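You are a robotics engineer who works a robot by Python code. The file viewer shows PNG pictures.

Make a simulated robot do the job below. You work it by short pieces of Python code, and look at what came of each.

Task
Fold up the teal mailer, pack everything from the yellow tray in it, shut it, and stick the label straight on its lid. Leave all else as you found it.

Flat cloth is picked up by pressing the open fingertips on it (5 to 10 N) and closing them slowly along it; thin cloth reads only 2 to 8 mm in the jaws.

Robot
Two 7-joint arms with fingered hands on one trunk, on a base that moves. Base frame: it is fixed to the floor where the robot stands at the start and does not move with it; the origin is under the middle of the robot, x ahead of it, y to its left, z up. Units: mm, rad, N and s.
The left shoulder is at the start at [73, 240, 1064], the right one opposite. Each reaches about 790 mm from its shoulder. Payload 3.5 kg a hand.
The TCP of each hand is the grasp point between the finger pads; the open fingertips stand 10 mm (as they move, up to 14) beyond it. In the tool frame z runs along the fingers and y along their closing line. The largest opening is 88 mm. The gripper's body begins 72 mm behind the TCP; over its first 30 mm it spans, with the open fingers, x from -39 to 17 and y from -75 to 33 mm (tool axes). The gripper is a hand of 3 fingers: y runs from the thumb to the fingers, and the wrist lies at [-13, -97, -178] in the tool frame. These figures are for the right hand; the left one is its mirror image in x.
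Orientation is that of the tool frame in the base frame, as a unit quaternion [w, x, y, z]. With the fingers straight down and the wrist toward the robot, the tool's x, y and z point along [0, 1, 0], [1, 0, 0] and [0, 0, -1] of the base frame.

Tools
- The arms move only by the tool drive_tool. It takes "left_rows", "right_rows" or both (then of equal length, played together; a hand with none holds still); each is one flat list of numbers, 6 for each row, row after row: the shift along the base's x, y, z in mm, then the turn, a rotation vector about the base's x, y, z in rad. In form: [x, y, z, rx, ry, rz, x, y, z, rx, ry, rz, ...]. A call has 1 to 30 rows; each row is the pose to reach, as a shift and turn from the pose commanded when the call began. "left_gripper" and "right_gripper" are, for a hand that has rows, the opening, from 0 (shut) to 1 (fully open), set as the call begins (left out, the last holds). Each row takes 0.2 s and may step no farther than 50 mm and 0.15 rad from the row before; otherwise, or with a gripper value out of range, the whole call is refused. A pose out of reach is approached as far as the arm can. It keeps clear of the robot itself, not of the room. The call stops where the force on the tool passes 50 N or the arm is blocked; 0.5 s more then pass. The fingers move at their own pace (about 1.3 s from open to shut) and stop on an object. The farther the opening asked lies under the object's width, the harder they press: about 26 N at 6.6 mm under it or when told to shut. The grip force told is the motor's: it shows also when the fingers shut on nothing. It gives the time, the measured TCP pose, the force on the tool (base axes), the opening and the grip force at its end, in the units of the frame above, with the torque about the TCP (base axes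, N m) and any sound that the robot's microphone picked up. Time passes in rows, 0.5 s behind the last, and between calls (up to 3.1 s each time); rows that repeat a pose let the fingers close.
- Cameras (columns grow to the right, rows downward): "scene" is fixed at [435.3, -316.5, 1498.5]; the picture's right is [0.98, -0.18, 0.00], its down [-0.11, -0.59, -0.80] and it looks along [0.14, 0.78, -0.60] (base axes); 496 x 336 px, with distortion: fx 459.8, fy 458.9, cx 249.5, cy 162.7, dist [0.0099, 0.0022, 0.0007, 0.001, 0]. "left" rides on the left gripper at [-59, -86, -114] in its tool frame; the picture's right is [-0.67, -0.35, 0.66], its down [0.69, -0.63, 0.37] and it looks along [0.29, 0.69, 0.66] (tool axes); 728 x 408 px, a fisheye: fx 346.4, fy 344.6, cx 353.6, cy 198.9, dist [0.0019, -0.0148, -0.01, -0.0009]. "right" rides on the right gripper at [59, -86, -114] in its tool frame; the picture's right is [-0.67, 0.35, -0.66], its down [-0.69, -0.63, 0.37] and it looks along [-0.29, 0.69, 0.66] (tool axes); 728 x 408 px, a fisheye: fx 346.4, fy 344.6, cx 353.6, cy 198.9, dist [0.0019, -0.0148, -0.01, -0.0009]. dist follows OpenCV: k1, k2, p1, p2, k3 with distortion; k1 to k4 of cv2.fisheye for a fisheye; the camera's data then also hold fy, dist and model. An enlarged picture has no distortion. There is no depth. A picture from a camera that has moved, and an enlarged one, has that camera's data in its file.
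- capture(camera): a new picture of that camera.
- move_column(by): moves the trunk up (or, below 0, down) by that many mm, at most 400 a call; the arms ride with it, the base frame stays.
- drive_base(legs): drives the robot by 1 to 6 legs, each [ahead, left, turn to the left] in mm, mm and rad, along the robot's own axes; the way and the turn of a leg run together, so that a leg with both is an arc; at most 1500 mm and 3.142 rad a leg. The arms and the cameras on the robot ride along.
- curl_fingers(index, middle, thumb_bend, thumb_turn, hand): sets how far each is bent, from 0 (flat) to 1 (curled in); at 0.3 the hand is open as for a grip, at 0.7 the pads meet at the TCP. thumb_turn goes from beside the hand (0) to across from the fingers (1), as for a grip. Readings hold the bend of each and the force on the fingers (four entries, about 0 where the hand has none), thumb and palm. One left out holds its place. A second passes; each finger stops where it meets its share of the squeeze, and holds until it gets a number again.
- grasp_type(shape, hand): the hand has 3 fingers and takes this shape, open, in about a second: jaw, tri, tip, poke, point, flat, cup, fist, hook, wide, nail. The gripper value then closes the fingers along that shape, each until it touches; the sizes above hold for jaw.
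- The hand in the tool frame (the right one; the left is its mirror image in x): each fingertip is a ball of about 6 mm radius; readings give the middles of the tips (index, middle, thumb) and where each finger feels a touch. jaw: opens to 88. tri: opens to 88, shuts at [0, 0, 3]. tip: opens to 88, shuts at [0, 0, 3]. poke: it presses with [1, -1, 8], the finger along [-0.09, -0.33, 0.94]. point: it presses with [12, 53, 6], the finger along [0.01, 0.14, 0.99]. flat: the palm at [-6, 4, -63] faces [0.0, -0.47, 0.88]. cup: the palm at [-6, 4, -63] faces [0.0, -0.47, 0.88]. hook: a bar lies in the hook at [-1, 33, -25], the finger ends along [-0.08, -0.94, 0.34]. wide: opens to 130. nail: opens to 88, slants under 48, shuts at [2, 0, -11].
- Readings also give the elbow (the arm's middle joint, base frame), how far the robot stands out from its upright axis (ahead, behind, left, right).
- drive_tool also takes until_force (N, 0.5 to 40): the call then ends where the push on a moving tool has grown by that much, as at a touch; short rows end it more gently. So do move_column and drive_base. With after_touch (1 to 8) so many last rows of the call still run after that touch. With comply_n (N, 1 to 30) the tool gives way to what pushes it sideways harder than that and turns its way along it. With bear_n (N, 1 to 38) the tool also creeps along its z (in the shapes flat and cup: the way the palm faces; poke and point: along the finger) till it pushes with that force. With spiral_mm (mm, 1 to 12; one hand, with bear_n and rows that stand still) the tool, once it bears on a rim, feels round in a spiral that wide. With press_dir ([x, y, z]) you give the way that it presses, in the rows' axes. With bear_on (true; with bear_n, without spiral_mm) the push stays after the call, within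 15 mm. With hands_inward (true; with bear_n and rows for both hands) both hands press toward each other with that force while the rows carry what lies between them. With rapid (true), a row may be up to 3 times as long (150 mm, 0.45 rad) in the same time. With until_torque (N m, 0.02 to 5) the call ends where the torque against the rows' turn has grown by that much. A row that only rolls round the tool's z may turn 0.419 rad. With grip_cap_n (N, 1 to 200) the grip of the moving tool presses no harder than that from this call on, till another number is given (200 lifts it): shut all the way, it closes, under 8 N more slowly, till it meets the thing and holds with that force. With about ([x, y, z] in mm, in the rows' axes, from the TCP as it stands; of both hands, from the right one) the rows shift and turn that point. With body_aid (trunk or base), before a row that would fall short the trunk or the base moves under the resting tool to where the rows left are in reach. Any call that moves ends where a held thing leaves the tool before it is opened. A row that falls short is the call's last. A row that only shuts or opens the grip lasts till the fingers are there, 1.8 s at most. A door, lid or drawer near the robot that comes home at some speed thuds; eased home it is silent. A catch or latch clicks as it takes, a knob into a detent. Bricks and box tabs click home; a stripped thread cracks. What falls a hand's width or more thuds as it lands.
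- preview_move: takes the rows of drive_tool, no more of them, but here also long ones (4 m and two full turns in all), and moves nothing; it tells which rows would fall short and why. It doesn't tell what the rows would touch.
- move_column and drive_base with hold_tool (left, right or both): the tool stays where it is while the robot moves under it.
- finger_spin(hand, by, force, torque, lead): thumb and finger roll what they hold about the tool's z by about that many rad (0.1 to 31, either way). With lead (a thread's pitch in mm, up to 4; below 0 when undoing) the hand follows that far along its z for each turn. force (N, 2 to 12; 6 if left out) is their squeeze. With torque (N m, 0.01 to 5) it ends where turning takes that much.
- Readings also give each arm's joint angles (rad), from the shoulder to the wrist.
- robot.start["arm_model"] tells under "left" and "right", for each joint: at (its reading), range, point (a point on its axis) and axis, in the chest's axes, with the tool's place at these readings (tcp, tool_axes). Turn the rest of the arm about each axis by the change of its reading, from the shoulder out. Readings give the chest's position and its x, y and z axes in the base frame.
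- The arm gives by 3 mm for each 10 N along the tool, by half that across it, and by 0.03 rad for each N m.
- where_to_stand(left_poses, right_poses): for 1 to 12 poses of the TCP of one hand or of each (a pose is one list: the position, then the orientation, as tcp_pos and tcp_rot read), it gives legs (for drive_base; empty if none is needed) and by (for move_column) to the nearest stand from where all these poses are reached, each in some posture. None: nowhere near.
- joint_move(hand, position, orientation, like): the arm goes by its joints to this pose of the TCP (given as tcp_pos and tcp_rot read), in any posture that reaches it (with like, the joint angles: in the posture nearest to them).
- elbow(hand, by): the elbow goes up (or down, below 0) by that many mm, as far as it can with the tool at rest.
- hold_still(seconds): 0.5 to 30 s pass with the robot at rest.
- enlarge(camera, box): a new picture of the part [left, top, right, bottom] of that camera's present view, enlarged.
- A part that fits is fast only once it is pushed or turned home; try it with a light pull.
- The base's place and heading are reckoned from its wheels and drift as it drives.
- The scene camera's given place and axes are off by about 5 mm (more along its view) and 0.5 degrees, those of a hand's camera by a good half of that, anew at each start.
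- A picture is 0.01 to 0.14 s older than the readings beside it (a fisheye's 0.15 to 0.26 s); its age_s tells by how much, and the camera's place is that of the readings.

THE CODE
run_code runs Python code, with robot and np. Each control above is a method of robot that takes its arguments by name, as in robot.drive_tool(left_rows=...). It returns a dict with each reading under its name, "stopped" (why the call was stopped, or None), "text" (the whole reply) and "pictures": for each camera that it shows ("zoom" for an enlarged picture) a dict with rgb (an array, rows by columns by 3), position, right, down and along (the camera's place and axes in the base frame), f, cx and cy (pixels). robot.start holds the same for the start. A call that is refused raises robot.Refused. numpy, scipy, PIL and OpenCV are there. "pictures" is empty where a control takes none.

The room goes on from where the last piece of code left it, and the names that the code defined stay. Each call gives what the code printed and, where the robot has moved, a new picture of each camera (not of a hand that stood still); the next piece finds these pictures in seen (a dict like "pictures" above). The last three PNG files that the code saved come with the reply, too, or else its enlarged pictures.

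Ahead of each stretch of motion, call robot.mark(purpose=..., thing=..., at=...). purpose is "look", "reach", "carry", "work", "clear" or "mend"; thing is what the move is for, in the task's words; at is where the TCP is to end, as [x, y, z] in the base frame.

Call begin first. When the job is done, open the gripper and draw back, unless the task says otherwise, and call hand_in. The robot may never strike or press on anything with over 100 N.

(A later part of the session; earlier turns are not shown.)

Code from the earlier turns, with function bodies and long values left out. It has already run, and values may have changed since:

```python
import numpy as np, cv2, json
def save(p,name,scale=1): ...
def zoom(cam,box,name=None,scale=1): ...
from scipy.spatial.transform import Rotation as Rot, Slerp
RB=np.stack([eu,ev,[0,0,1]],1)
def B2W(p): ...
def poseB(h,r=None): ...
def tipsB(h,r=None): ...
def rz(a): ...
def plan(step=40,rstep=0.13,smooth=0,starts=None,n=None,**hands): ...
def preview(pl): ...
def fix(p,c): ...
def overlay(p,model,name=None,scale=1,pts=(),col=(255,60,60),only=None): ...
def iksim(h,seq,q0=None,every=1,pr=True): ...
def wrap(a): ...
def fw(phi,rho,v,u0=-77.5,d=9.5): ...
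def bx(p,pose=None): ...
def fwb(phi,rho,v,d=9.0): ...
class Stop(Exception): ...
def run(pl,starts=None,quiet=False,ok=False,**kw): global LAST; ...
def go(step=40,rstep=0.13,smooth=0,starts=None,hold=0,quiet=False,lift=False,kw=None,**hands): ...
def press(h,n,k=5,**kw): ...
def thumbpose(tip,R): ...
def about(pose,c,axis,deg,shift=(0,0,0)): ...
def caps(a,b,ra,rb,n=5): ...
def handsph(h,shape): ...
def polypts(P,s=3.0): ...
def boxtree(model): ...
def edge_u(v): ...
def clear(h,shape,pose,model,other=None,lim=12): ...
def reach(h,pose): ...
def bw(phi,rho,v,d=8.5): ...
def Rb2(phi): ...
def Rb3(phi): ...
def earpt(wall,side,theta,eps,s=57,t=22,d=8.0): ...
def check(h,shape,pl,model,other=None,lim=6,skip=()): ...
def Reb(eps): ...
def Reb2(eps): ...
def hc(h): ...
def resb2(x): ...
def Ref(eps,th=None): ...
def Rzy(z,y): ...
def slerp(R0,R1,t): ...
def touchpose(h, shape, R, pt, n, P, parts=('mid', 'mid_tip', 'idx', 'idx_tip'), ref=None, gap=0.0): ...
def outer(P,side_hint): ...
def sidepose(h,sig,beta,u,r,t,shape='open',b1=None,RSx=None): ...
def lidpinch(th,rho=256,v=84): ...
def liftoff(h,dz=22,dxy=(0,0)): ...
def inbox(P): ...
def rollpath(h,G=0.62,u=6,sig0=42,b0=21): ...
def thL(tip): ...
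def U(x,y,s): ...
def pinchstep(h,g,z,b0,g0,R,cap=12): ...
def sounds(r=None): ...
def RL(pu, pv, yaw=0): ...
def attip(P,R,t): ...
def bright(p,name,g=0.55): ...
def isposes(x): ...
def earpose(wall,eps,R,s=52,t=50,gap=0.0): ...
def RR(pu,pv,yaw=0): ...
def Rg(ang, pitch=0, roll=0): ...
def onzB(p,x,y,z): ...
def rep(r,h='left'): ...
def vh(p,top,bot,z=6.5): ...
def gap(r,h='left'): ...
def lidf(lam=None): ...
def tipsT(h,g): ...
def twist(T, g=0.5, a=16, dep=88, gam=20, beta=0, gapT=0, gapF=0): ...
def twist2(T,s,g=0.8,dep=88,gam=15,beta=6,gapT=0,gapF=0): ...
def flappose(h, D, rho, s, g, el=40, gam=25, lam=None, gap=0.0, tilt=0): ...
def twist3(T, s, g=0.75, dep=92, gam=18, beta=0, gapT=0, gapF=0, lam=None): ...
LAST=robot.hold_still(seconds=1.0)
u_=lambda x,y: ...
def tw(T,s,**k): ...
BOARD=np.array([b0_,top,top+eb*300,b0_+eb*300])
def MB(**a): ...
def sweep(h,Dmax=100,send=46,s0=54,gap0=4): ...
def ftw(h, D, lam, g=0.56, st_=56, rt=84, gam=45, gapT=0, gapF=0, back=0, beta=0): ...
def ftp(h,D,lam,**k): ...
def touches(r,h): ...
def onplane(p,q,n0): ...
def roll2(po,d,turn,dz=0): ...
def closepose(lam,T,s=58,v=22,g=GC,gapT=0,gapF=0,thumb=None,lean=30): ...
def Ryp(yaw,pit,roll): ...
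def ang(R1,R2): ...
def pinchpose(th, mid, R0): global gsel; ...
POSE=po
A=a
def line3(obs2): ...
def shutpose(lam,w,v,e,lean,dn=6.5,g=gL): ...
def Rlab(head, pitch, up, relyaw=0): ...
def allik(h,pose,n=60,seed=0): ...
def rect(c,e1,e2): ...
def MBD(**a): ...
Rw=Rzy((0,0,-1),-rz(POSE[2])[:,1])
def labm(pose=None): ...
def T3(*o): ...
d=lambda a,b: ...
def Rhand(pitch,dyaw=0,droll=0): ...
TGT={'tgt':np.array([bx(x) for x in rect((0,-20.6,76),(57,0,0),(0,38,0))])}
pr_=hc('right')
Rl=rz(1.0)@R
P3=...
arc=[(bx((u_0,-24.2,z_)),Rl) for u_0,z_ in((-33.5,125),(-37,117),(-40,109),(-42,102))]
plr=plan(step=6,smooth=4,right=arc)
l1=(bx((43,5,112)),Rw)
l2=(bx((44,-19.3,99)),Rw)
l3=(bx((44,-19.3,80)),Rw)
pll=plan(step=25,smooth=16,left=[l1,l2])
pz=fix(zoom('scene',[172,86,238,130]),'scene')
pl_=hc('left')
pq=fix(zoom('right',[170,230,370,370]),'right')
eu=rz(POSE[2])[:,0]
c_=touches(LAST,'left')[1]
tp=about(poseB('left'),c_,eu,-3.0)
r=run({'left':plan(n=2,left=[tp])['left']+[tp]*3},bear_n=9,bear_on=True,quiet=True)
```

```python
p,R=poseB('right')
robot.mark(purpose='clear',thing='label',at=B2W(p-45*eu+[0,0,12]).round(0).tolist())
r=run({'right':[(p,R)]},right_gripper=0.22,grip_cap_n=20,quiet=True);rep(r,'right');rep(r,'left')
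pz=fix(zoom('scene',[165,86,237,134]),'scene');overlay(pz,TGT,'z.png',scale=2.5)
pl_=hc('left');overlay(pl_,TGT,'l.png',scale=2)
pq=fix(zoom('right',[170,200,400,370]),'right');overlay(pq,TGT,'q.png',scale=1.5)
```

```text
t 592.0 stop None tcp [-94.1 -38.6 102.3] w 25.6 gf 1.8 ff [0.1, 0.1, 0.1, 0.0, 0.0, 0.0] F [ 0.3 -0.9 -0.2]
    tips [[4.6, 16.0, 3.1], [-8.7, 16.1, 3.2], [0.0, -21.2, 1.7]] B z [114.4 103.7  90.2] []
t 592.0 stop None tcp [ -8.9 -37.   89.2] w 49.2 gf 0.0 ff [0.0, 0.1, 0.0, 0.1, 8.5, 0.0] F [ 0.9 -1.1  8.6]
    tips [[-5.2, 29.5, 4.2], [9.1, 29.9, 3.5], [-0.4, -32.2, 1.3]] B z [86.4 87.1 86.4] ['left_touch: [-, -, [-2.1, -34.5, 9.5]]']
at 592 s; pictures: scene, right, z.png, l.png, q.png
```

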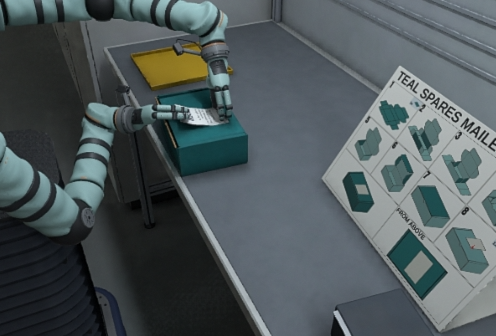

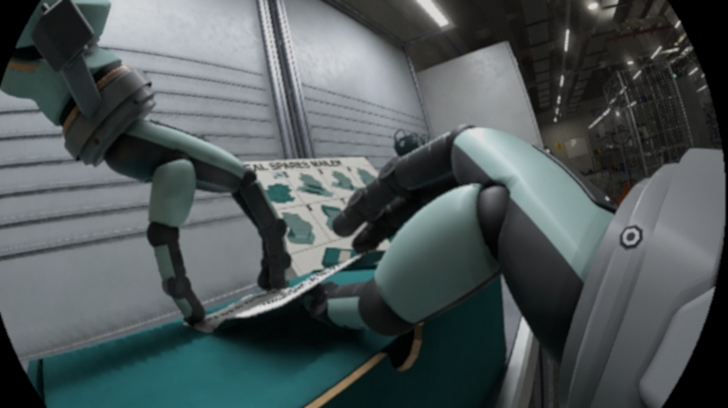

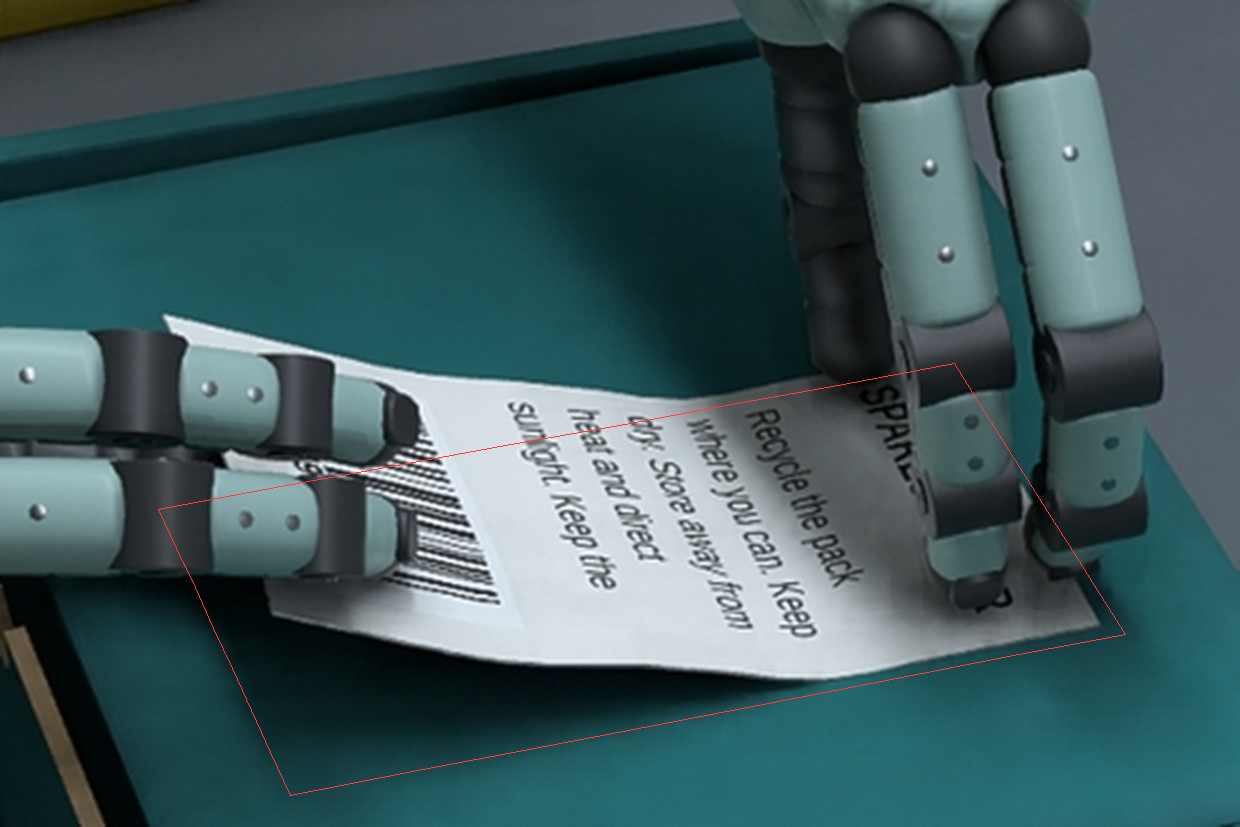

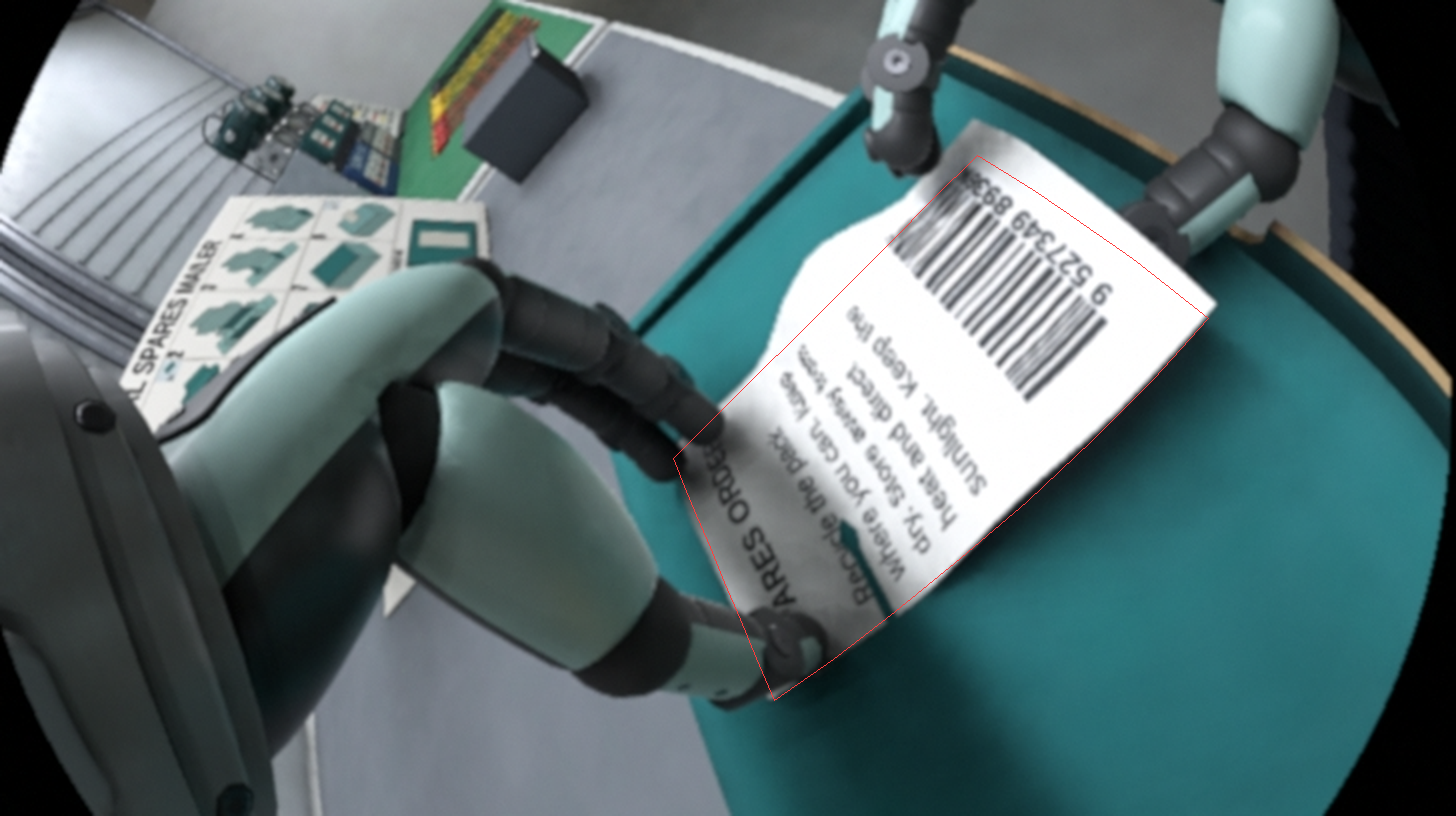

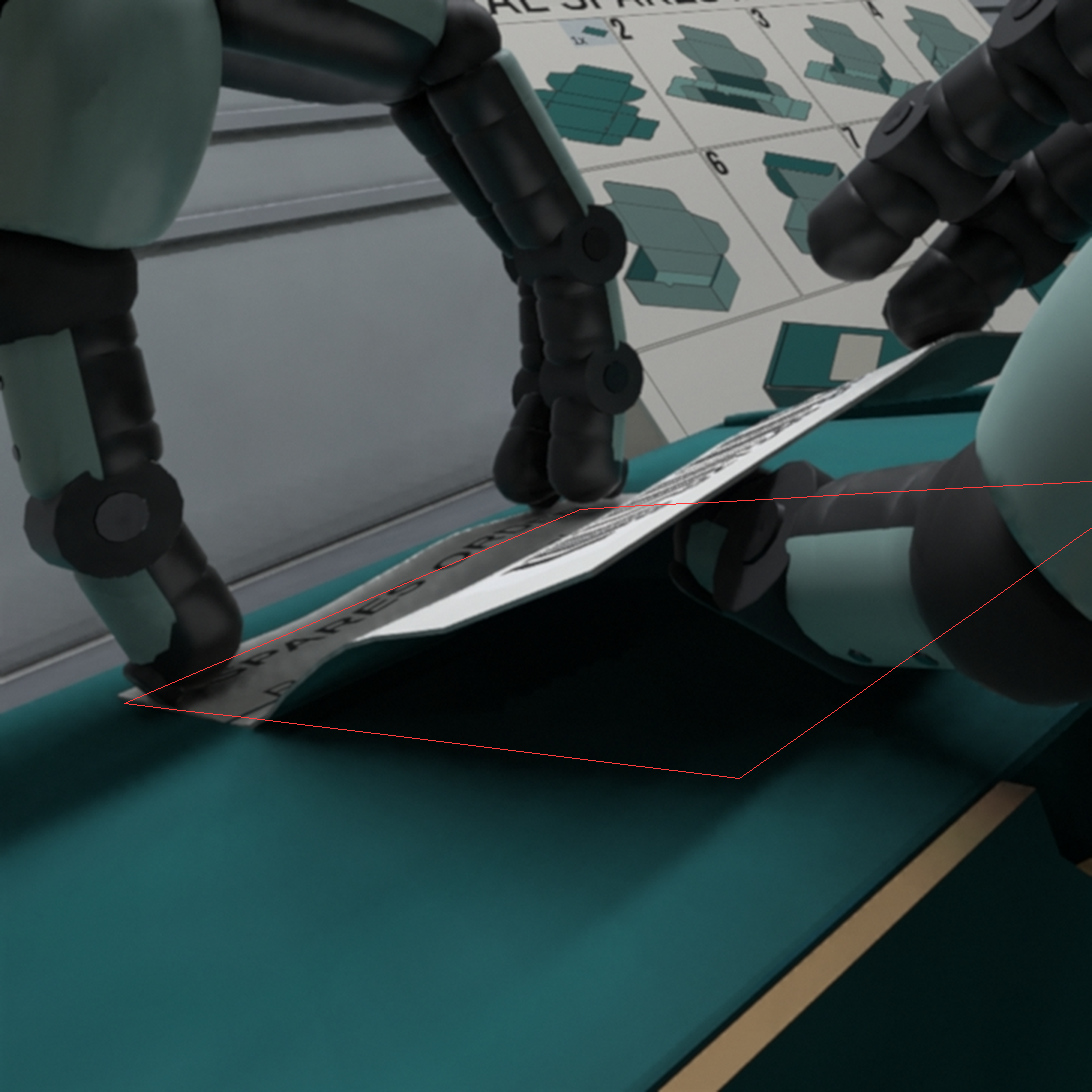

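```python
gS=0.22;tiS,tmS,ttS=tipsT('right',gS)
Rwipe=Rot.from_rotvec(eu*np.radians(4)).as_matrix()@Rw;tmL=np.array([9.1,29.9,3.5])
lidz=lambda u:72.3+(u+73.4)*4.7/149
wipe_pts=[(47,-47),(44,6),(2,6),(2,-47),(-40,-47),(-40,6)]
WP=[attip(bx((u_0,v_,lidz(u_0)+8.5)),Rwipe,tmL) for u_0,v_ in wipe_pts]
p,R=poseB('right');out=[]
for yaw in (40,55,70):
  for pit in (35,45,55):
    for roll in (0,25,50,75):
      for u_0 in (-20,20):
        Rr=Ryp(yaw,pit,roll);zs=[(Rr@t)[2] for t in (tiS,tmS,ttS)];t=(tiS,tmS,ttS)[int(np.argmin(zs))]
        po=attip(bx((u_0,-98,lidz(u_0)+7)),Rr,t);c=[]
        for w in (WP[0],WP[3],WP[4]): c+=clear('right',gS,po,MB(L=91),(0.55,w),3)
        c=sorted(set(x for x in c if '_tip-L' not in x and '_tip-D' not in x))
        out.append((len(c),round(np.degrees(ang(Rr,R))),yaw,pit,roll,u_0,int(np.argmin(zs)),reach('right',po),c[:4]))
for o in sorted(out)[:25]: print(o)
```

```text
(0, 57, 40, 35, 50, -20, 2, 310, [])
(0, 57, 40, 35, 50, 20, 2, 344, [])
(0, 62, 40, 45, 50, -20, 2, 305, [])
(0, 62, 40, 45, 50, 20, 2, 341, [])
(0, 68, 40, 55, 50, -20, 2, 309, [])
(0, 68, 40, 55, 50, 20, 2, 346, [])
(0, 75, 55, 45, 50, -20, 2, 322, [])
(0, 75, 55, 45, 50, 20, 2, 359, [])
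(0, 77, 70, 35, 75, -20, 1, 310, [])
(0, 77, 70, 35, 75, 20, 1, 346, [])
(0, 79, 70, 45, 75, -20, 1, 305, [])
(0, 79, 70, 45, 75, 20, 1, 342, [])
(0, 80, 55, 55, 50, -20, 2, 323, [])
(0, 80, 55, 55, 50, 20, 2, 360, [])
(0, 81, 70, 55, 75, -20, 1, 306, [])
(0, 81, 70, 55, 75, 20, 1, 343, [])
(1, 64, 55, 35, 75, -20, 1, 291, ['th_tip-other mid 15'])
(1, 64, 55, 35, 75, 20, 1, 326, ['th_tip-other mid 15'])
(1, 71, 40, 35, 25, 20, 2, 359, ['th-Ir 2'])
(1, 71, 55, 35, 50, -20, 2, 330, ['th-Ir 2'])
(1, 71, 55, 35, 50, 20, 2, 365, ['th-Ir 3'])
(2, 66, 55, 45, 75, -20, 1, 290, ['th-other mid 18', 'th_tip-other mid 14'])
(2, 66, 55, 45, 75, 20, 1, 326, ['th-other mid 18', 'th_tip-other mid 15'])
(2, 70, 55, 55, 75, -20, 1, 297, ['th-other mid 17', 'th_tip-other mid 14'])
(2, 71, 40, 35, 25, -20, 2, 325, ['idx_tip-other mid 17', 'th-Ir 1'])
at 592 s; pictures: none, as the robot has not moved
```

```python
Rr=Ryp(45,48,50);hold=attip(bx((15,-97,lidz(15)+7)),Rr,ttS);preh=(hold[0]+[0,0,14],Rr)
print([(hold[0]+Rr@t)[2].round(1) for t in (tiS,tmS,ttS)])
k1=(p-32*eu+[0,0,6],R);k2=(bx((-80,-45,130)),slerp(R,Rr,0.3));k3=(bx((-25,-100,125)),slerp(R,Rr,0.85))
plr=plan(step=22,smooth=14,right=[k1,k2,k3,preh]);preview(plr);check('right',gS,plr['right'],MB(L=91),(0.55,poseB('left')),4);iksim('right',plr['right']+[hold],every=3)
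```

```text
[np.float64(98.2), np.float64(91.0), np.float64(82.1)]
12 rows: every row is in reach
right fingertips at the last pose, as now bent (base frame): [[546.0, 526.0, 974.0], [549.0, 515.0, 967.0], [514.0, 522.0, 957.0]]
0 q [ 0.48 -0.04 -0.97  1.69 -0.79 -2.24  2.96] err 0.0 0.0 elbow [-401. -192.   10.] wrist [-287.   64.   73.]
3 q [ 0.42  0.16 -1.01  2.11 -0.68 -2.01  2.52] err 0.0 0.0 elbow [-410. -253.    3.] wrist [-329.   -4.  121.]
6 q [ 0.42  0.42 -0.81  2.35 -0.26 -1.72  2.17] err 0.0 0.0 elbow [-400. -331.   21.] wrist [-306.  -96.  158.]
9 q [ 0.5   0.69 -0.58  2.34  0.29 -1.44  1.91] err 0.0 0.0 elbow [-375. -405.   72.] wrist [-250. -174.  189.]
12 q [ 0.58  0.76 -0.59  2.15  0.4  -1.19  1.78] err 0.0 0.0 elbow [-358. -418.   95.] wrist [-198. -193.  175.]
at 592 s; pictures: scene
```

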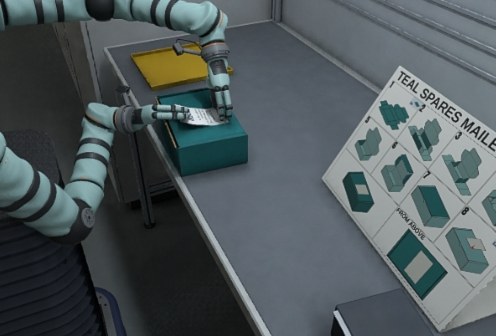

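```python
robot.mark(purpose='clear',thing='label',at=B2W(preh[0]).round(0).tolist())
r=run(plr);rep(r,'right');rep(r,'left')
pz=fix(zoom('scene',[152,85,252,155]),'scene');overlay(pz,{**TGT,'Sl':MB()['Sl'],'Sr':MB()['Sr']},'z.png',scale=2.5)
pl_=hc('left');overlay(pl_,{**TGT,'L':MB(L=91)['L']},'l.png',scale=2)
pr_=hc('right');overlay(pr_,{**TGT,'L':MB(L=91)['L']},'r.png',scale=2)
```

```text
t 593.2 stopped stopped in row 4 (right hand): the held thing left the tool; the commanded pose is now the measured one []
right tcp [-123.7  -38.3  111.3] y [ 0.03 -0.82  0.57] z [ 0.97 -0.11 -0.21] F [ 0.4  0.3 -0.3] w 20.1 ff [0.0, 0.0, 0.0, 0.1, 0.0, 0.0]
   tips [[-119.2, -49.2, 123.5], [-122.8, -56.6, 112.2], [-122.3, -25.8, 102.1]] q [0.48, 0.028, -1.023, 1.81, -0.728, -2.258, 2.901] elbow [-400. -208.    9.]
  >> ['left_still pressing with: 9', 'left_touch: [-, -, [-1.4, -34.9, 8.5]]', "right joints allow a turn about the tool's z of: [0.175, -4.363]", 'stopped in row 4 (right hand): the held thing left the tool; the commanded pose is now the measured one']
Traceback (most recent call last):
  File "code294", line 3, in <module>
    r=run(plr);rep(r,'right');rep(r,'left')
  File "code32", line 16, in run
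    if LAST['stopped'] and not ok and 'until_force' not in kw: raise Stop(LAST['stopped'])
                                                               ^^^^^^^^^^^^^^^^^^^^^^^^^^^
Stop: stopped in row 4 (right hand): the held thing left the tool; the commanded pose is now the measured one
at 593 s; pictures: scene, right
```

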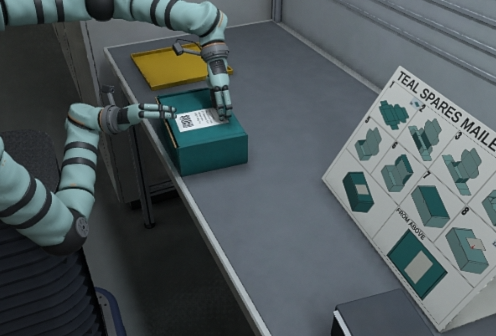

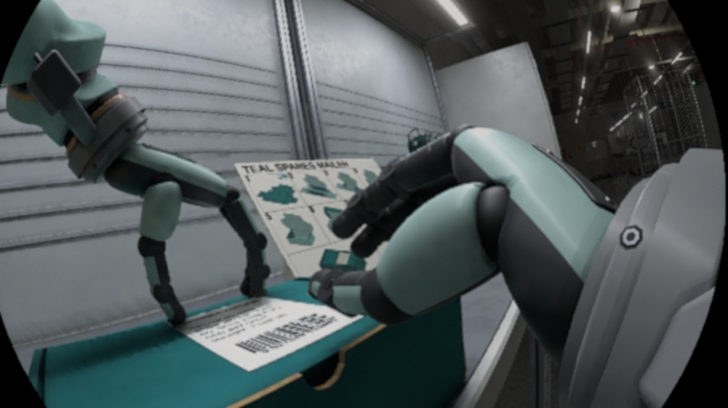

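```python
pz=fix(zoom('scene',[152,85,252,155]),'scene');overlay(pz,{**TGT,'Sl':MB()['Sl'],'Sr':MB()['Sr']},'z.png',scale=2.5)
pl_=hc('left');overlay(pl_,{**TGT,'L':MB(L=91)['L']},'l.png',scale=2)
pq=fix(zoom('right',[150,270,420,408]),'right');overlay(pq,TGT,'q.png',scale=1.8)
```

```text
at 593 s; pictures: z.png, l.png, q.png
```

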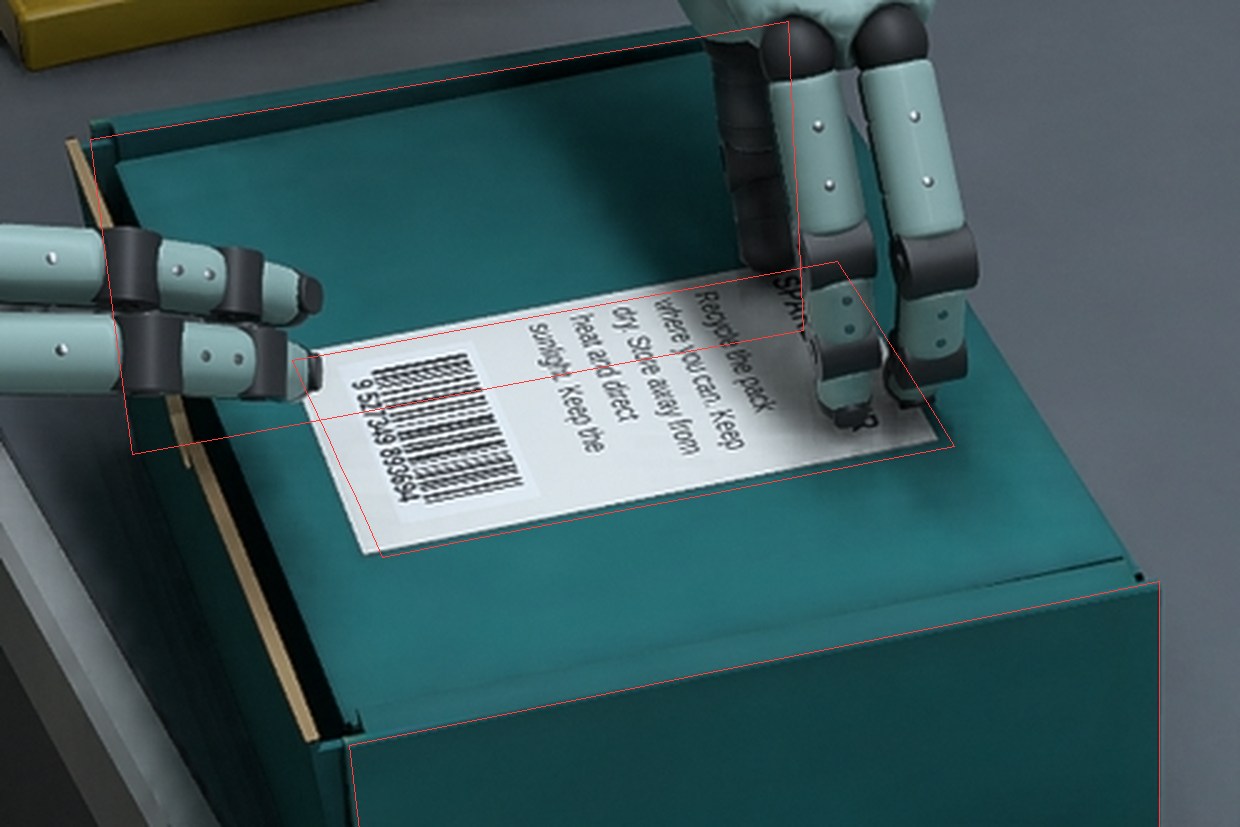

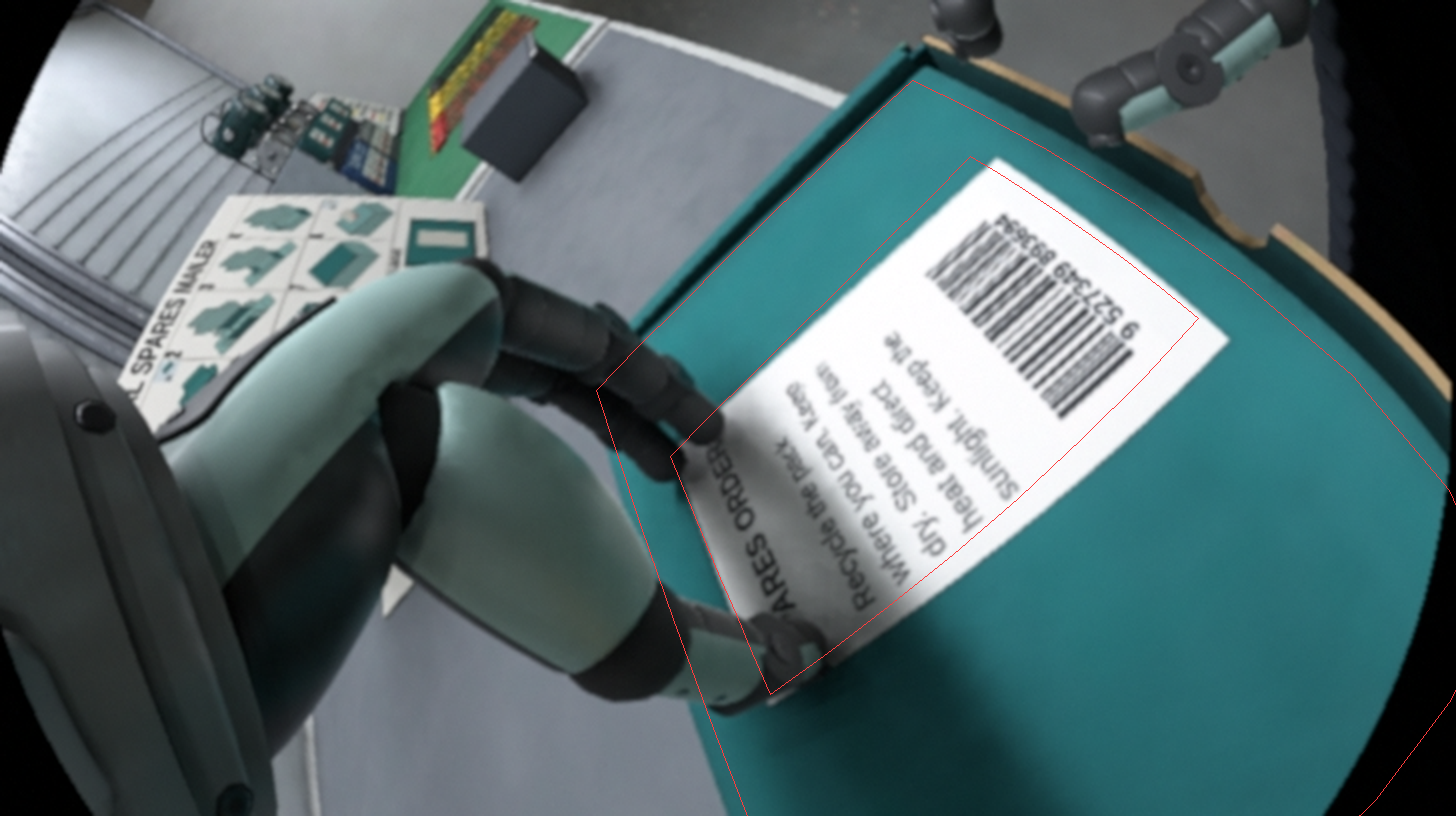

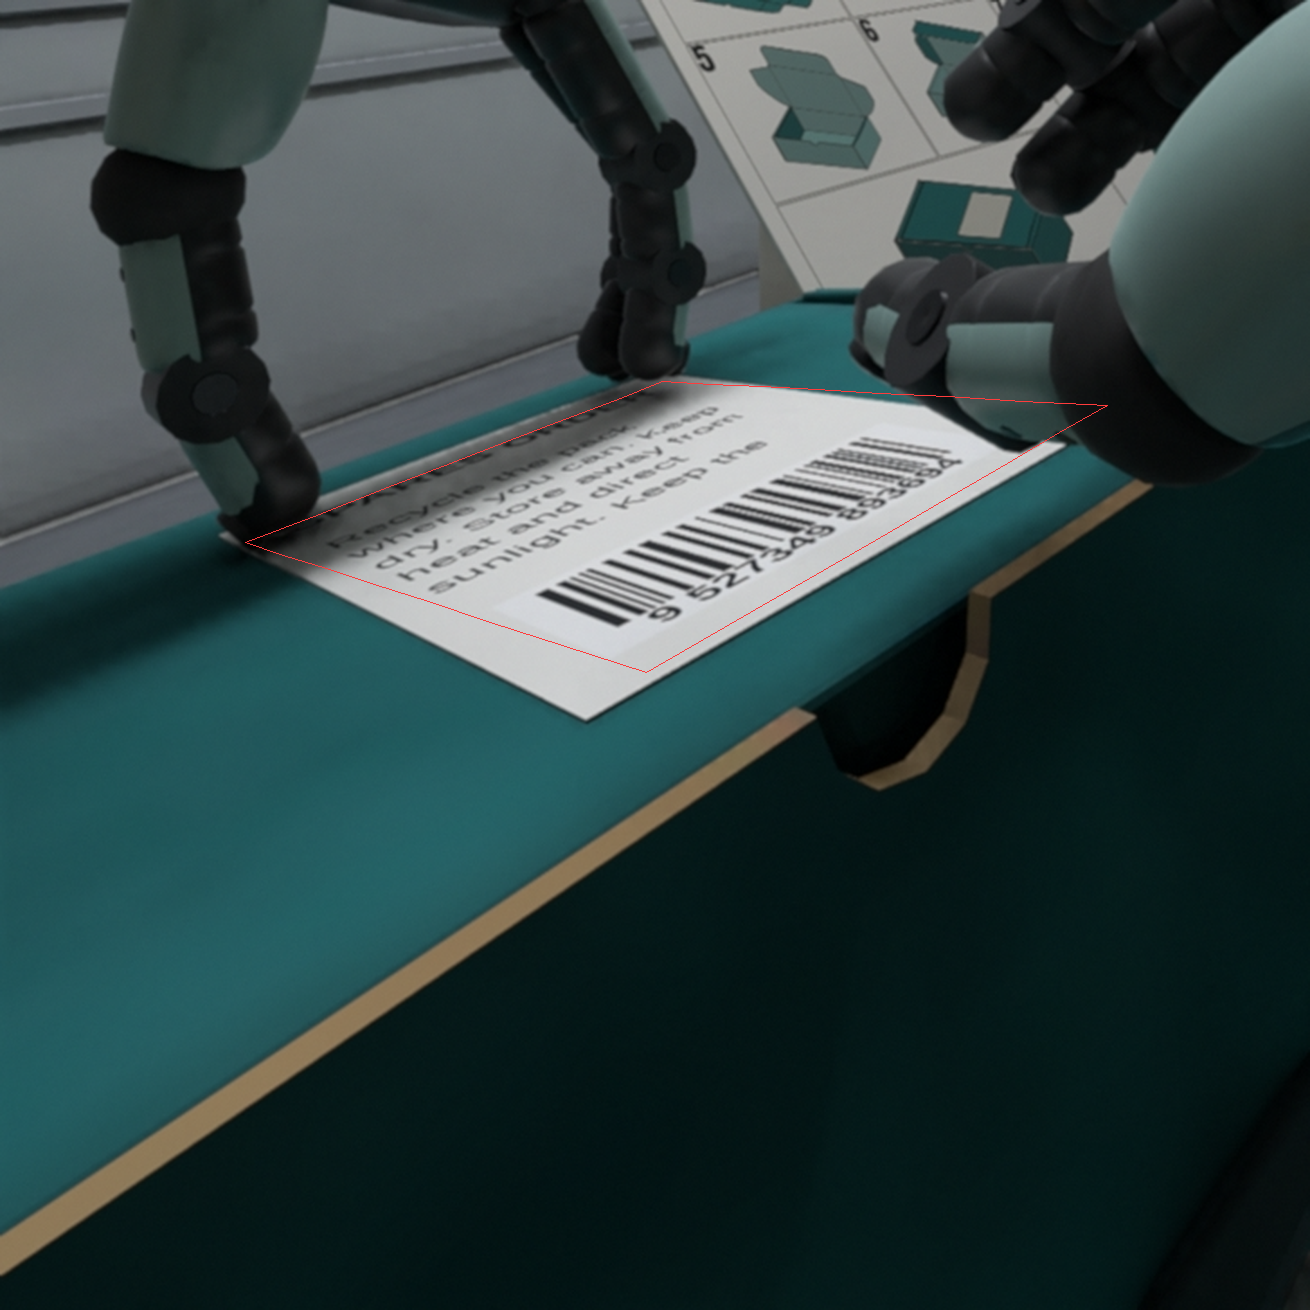

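```python
def hd(a,b): d=b-a;return np.degrees(np.arctan2(d[1],d[0]))
S=lambda x,y,z_: onzB(pz,*U(x,y,2.5),z_)
lFL,lFR,sB,sF=S(116,164,72.5),S(349,729,72.5),S(1160,586,79),S(334,748,79)
nR,fR=S(364,554,73.5),S(938,437,77.2)
print('scene: lid front',hd(lFR,lFL)-90,'side',hd(sF,sB),'label right edge',hd(nR,fR),'label near',hd(nR,S(305,403,73.5))-90,'left edge',hd(S(330,345,73.7),S(735,270,76.5)))
Lc=lambda x,y,z_: onzB(pl_,*U(x,y,2),z_)
print('left cam: near edge',hd(Lc(995,158,73.5),Lc(1230,340,73.5))-90,'left edge',hd(Lc(1230,340,73.5),Lc(772,704,77.2)),'lid right edge',hd(Lc(922,66,72.5),Lc(645,335,76.5)))
hnew=np.mean([hd(lFR,lFL)-90,hd(sF,sB)]);cen=(lFL+lFR)/2+rz(hnew)@np.array([73.1,-0.8,0]);POSE=np.array([cen[0],cen[1],hnew]);print(POSE)
print(inbox(nR).round(1),inbox(fR).round(1),inbox(Lc(1230,340,73.5)).round(1),inbox(Lc(772,704,77.2)).round(1))
```

```text
scene: lid front -4.123088923368215 side -4.2660909716036315 label right edge -5.372553562229045 label near -5.433242005725361 left edge -6.362313470651222
left cam: near edge -5.328931784177669 left edge -5.676489775984617 lid right edge -3.9033236398144417
[-52.1713 -13.088   -4.1946]
[-57.7 -55.6  73.5] [ 56.2 -58.   77.2] [-57.7  21.1  73.5] [57.8 18.1 77.2]
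at 593 s; pictures: none, as the robot has not moved
```

```python
eu=rz(POSE[2])[:,0];ev=rz(POSE[2])[:,1];A['L']=91
p,R=poseB('right');hold=attip(bx((15,-96,lidz(15)+7)),Rr,ttS);preh=(hold[0]+[0,0,10],Rr)
k2=(bx((-72,-52,130)),slerp(R,Rr,0.3));k3=(bx((-22,-100,122)),slerp(R,Rr,0.85))
plr=plan(step=22,smooth=14,right=[k2,k3,preh]);check('right',gS,plr['right'],MB(),(0.55,poseB('left')),4)
robot.mark(purpose='reach',thing='teal mailer (steady it by the lid)',at=B2W(hold[0]).round(0).tolist())
r=run(plr,right_gripper=0.22);print(inbox(tipsB('right')).round(1))
r=run(plan(step=4,right=[(hold[0]+[0,0,-6],Rr)]),until_force=3,quiet=True);rep(r,'right')
robot.mark(purpose='work',thing='teal mailer (hold it down)',at=B2W(poseB('right')[0]).round(0).tolist())
dn=(RB@np.array([0,0,-1.])).tolist()
r=press('right',12,press_dir=dn,quiet=True);rep(r,'right');rep(r,'left');print(inbox(tipsB('right')).round(1))
pz=fix(zoom('scene',[152,85,252,155]),'scene');save(pz,'z.png',2)
```

```text
t 596.4 stopped None []
right tcp [ -31.7 -117.2  100.3] y [ 0.88 -0.2   0.43] z [ 0.47  0.48 -0.74] F [ 0.4 -0.7  0. ] w 20.3 ff [0.1, 0.0, 0.1, 0.0, 0.0, 0.1]
   tips [[-16.4, -115.0, 107.2], [-16.2, -127.0, 100.0], [-44.6, -113.2, 92.4]] q [0.796, 0.99, -0.862, 2.187, 0.375, -1.196, 2.121] elbow [-327. -450.  170.]
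  >> ['left_still pressing with: 9', 'left_touch: [-, -, [-2.1, -33.6, 8.3]]', "right joints allow a turn about the tool's z of: [1.396, -5.411]"]
[[  43.1  -99.   107.2]
 [  44.2 -111.   100. ]
 [  14.9  -99.2   92.4]]
t 597.7 stopped stopped in row 4 (right hand): the force on the tool changed by as much as was asked; the commanded pose now lies on the row's line, as far along as the tool got []
right tcp [ -31.9 -114.7   94.4] y [ 0.88 -0.2   0.43] z [ 0.47  0.48 -0.74] F [ 0.7  0.  -0.1] w 19.4 ff [0.1, 0.0, 0.0, 0.0, 1.0, 0.0]
   tips [[-16.6, -112.4, 101.3], [-16.4, -124.5, 94.1], [-44.7, -110.7, 86.5]] q [0.784, 0.976, -0.864, 2.176, 0.354, -1.187, 2.117] elbow [-328. -447.  166.]
  >> ['left_still pressing with: 9', 'left_touch: [-, -, [-1.4, -34.1, 10.4]]', 'right_touch: [-, -, [-4.2, -17.4, 9.7]]', "right joints allow a turn about the tool's z of: [1.396, -5.411]", "stopped in row 4 (right hand): the force on the tool changed by as much as was asked; the commanded pose now lies on the row's line, as far along as the tool got"]
t 597.7 stop stopped in row 4 (right hand): the force on the tool changed by as much as was asked; the commanded pose now lies on the row's line, as far along as the tool got tcp [ -31.9 -114.7   94.4] w 19.4 gf 0.1 ff [0.1, 0.0, 0.0, 0.0, 1.0, 0.0] F [ 0.7  0.  -0.1]
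    tips [[4.6, 16.0, 3.1], [-9.4, 15.5, 2.8], [0.1, -15.5, 1.8]] B z [101.3  94.1  86.5] ['right_touch: [-, -, [-4.2, -17.4, 9.7]]']
t 599.2 stop None tcp [ -32.8 -114.8   93.1] w 19.7 gf 0.1 ff [0.0, 0.0, 0.0, 0.0, 11.8, 0.0] F [-2.9 -0.9  8.5]
    tips [[4.6, 16.0, 3.1], [-9.4, 15.5, 2.8], [1.8, -13.7, 1.7]] B z [100.   92.8  86.9] ['right_touch: [-, -, [-2.4, -15.2, 8.4]]']
t 599.2 stop None tcp [ -8.6 -38.5  88.7] w 49.2 gf 0.1 ff [0.1, 0.0, 0.0, 0.0, 9.6, 0.0] F [0.1 1.6 9.1]
    tips [[-5.2, 29.5, 4.2], [9.1, 29.9, 3.5], [0.1, -31.4, 3.0]] B z [85.8 86.5 84.3] ['left_touch: [-, -, [-2.2, -35.4, 10.1]]']
[[  41.9  -96.8  100. ]
 [  42.8 -108.8   92.8]
 [  15.1  -95.6   86.9]]
at 599 s; pictures: scene, right, z.png
```

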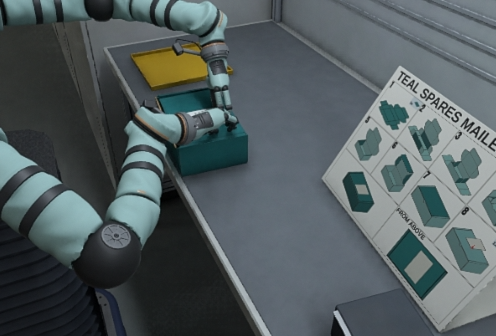

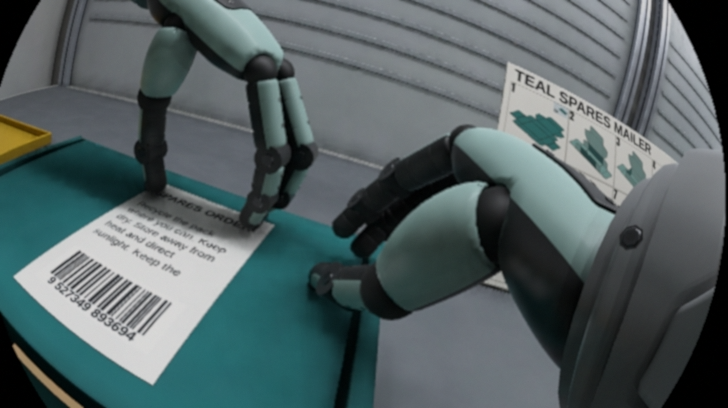

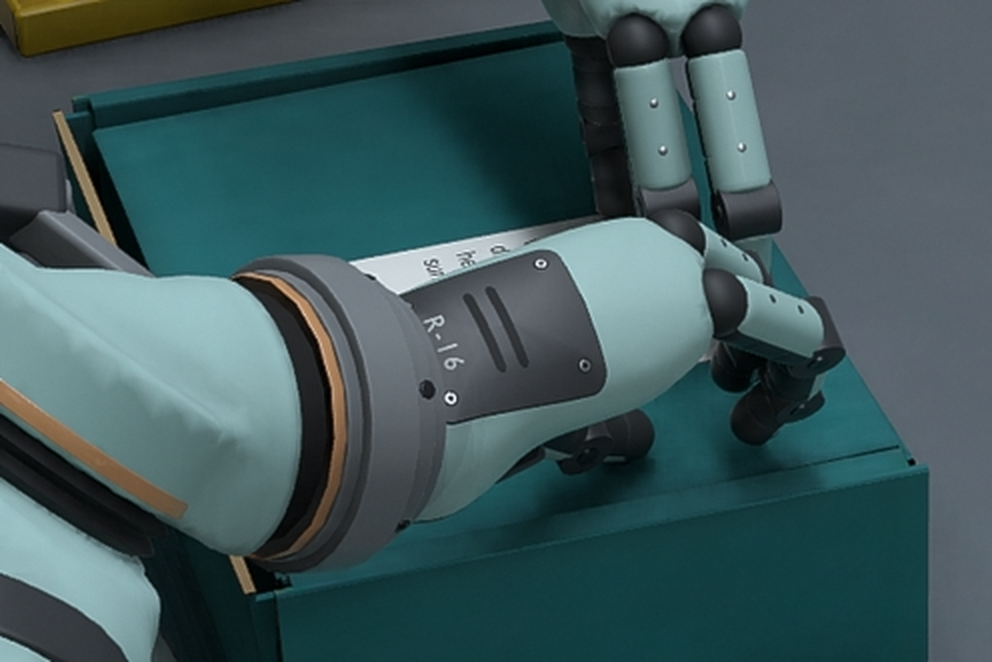

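```python
p,R=poseB('left');e1=(p-99*eu-2*ev+[0,0,-3.0],R)
pll=plan(step=8,left=[e1]);check('left',0.55,pll['left'][-1:],{'x':BOARD},(gS,poseB('right')),0)
robot.mark(purpose='work',thing='label (wipe it down)',at=B2W(e1[0]).round(0).tolist())
r=run({'left':pll['left']+[e1]},bear_n=5,bear_on=True,press_dir=dn,quiet=True);rep(r,'left');rep(r,'right');print(inbox(tipsB('left')).round(1))
TGT={'tgt':np.array([bx(x) for x in[(-57.7,-55.6,73.5),(56.2,-58,77.2),(57.8,18.1,77.2),(-57.7,21.1,73.5)]])}
pr_=hc('right');overlay(pr_,{**TGT,'L':MB()['L']},'r.png',scale=2)
pl_=hc('left');overlay(pl_,{**TGT,'L':MB()['L']},'l.png',scale=2)
```

```text
t 602.5 stop None tcp [-106.4  -32.    85.9] w 48.0 gf 0.0 ff [0.0, 0.0, 0.0, 0.0, 3.3, 0.0] F [0.7 0.8 4. ]
    tips [[-5.2, 29.5, 4.2], [9.1, 29.9, 3.5], [-0.3, -30.9, 2.3]] B z [83.2 83.9 82.1] ['left_touch: [-, -, [-1.8, -34.1, 8.8]]']
t 602.5 stop None tcp [ -31.7 -113.3   92.7] w 22.1 gf 0.0 ff [0.0, 0.0, 0.0, 0.0, 10.4, 0.0] F [ 2.7  2.6 10.6]
    tips [[4.6, 16.0, 3.1], [-9.4, 15.5, 2.8], [0.0, -17.9, 1.8]] B z [99.6 92.4 83.7] ['right_touch: [-, -, [-5.1, -18.3, 8.3]]']
[[-57.5 -52.5  83.2]
 [-43.2 -52.7  83.9]
 [-53.5   7.9  82.1]]
at 602 s; pictures: scene, left, r.png, l.png
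```

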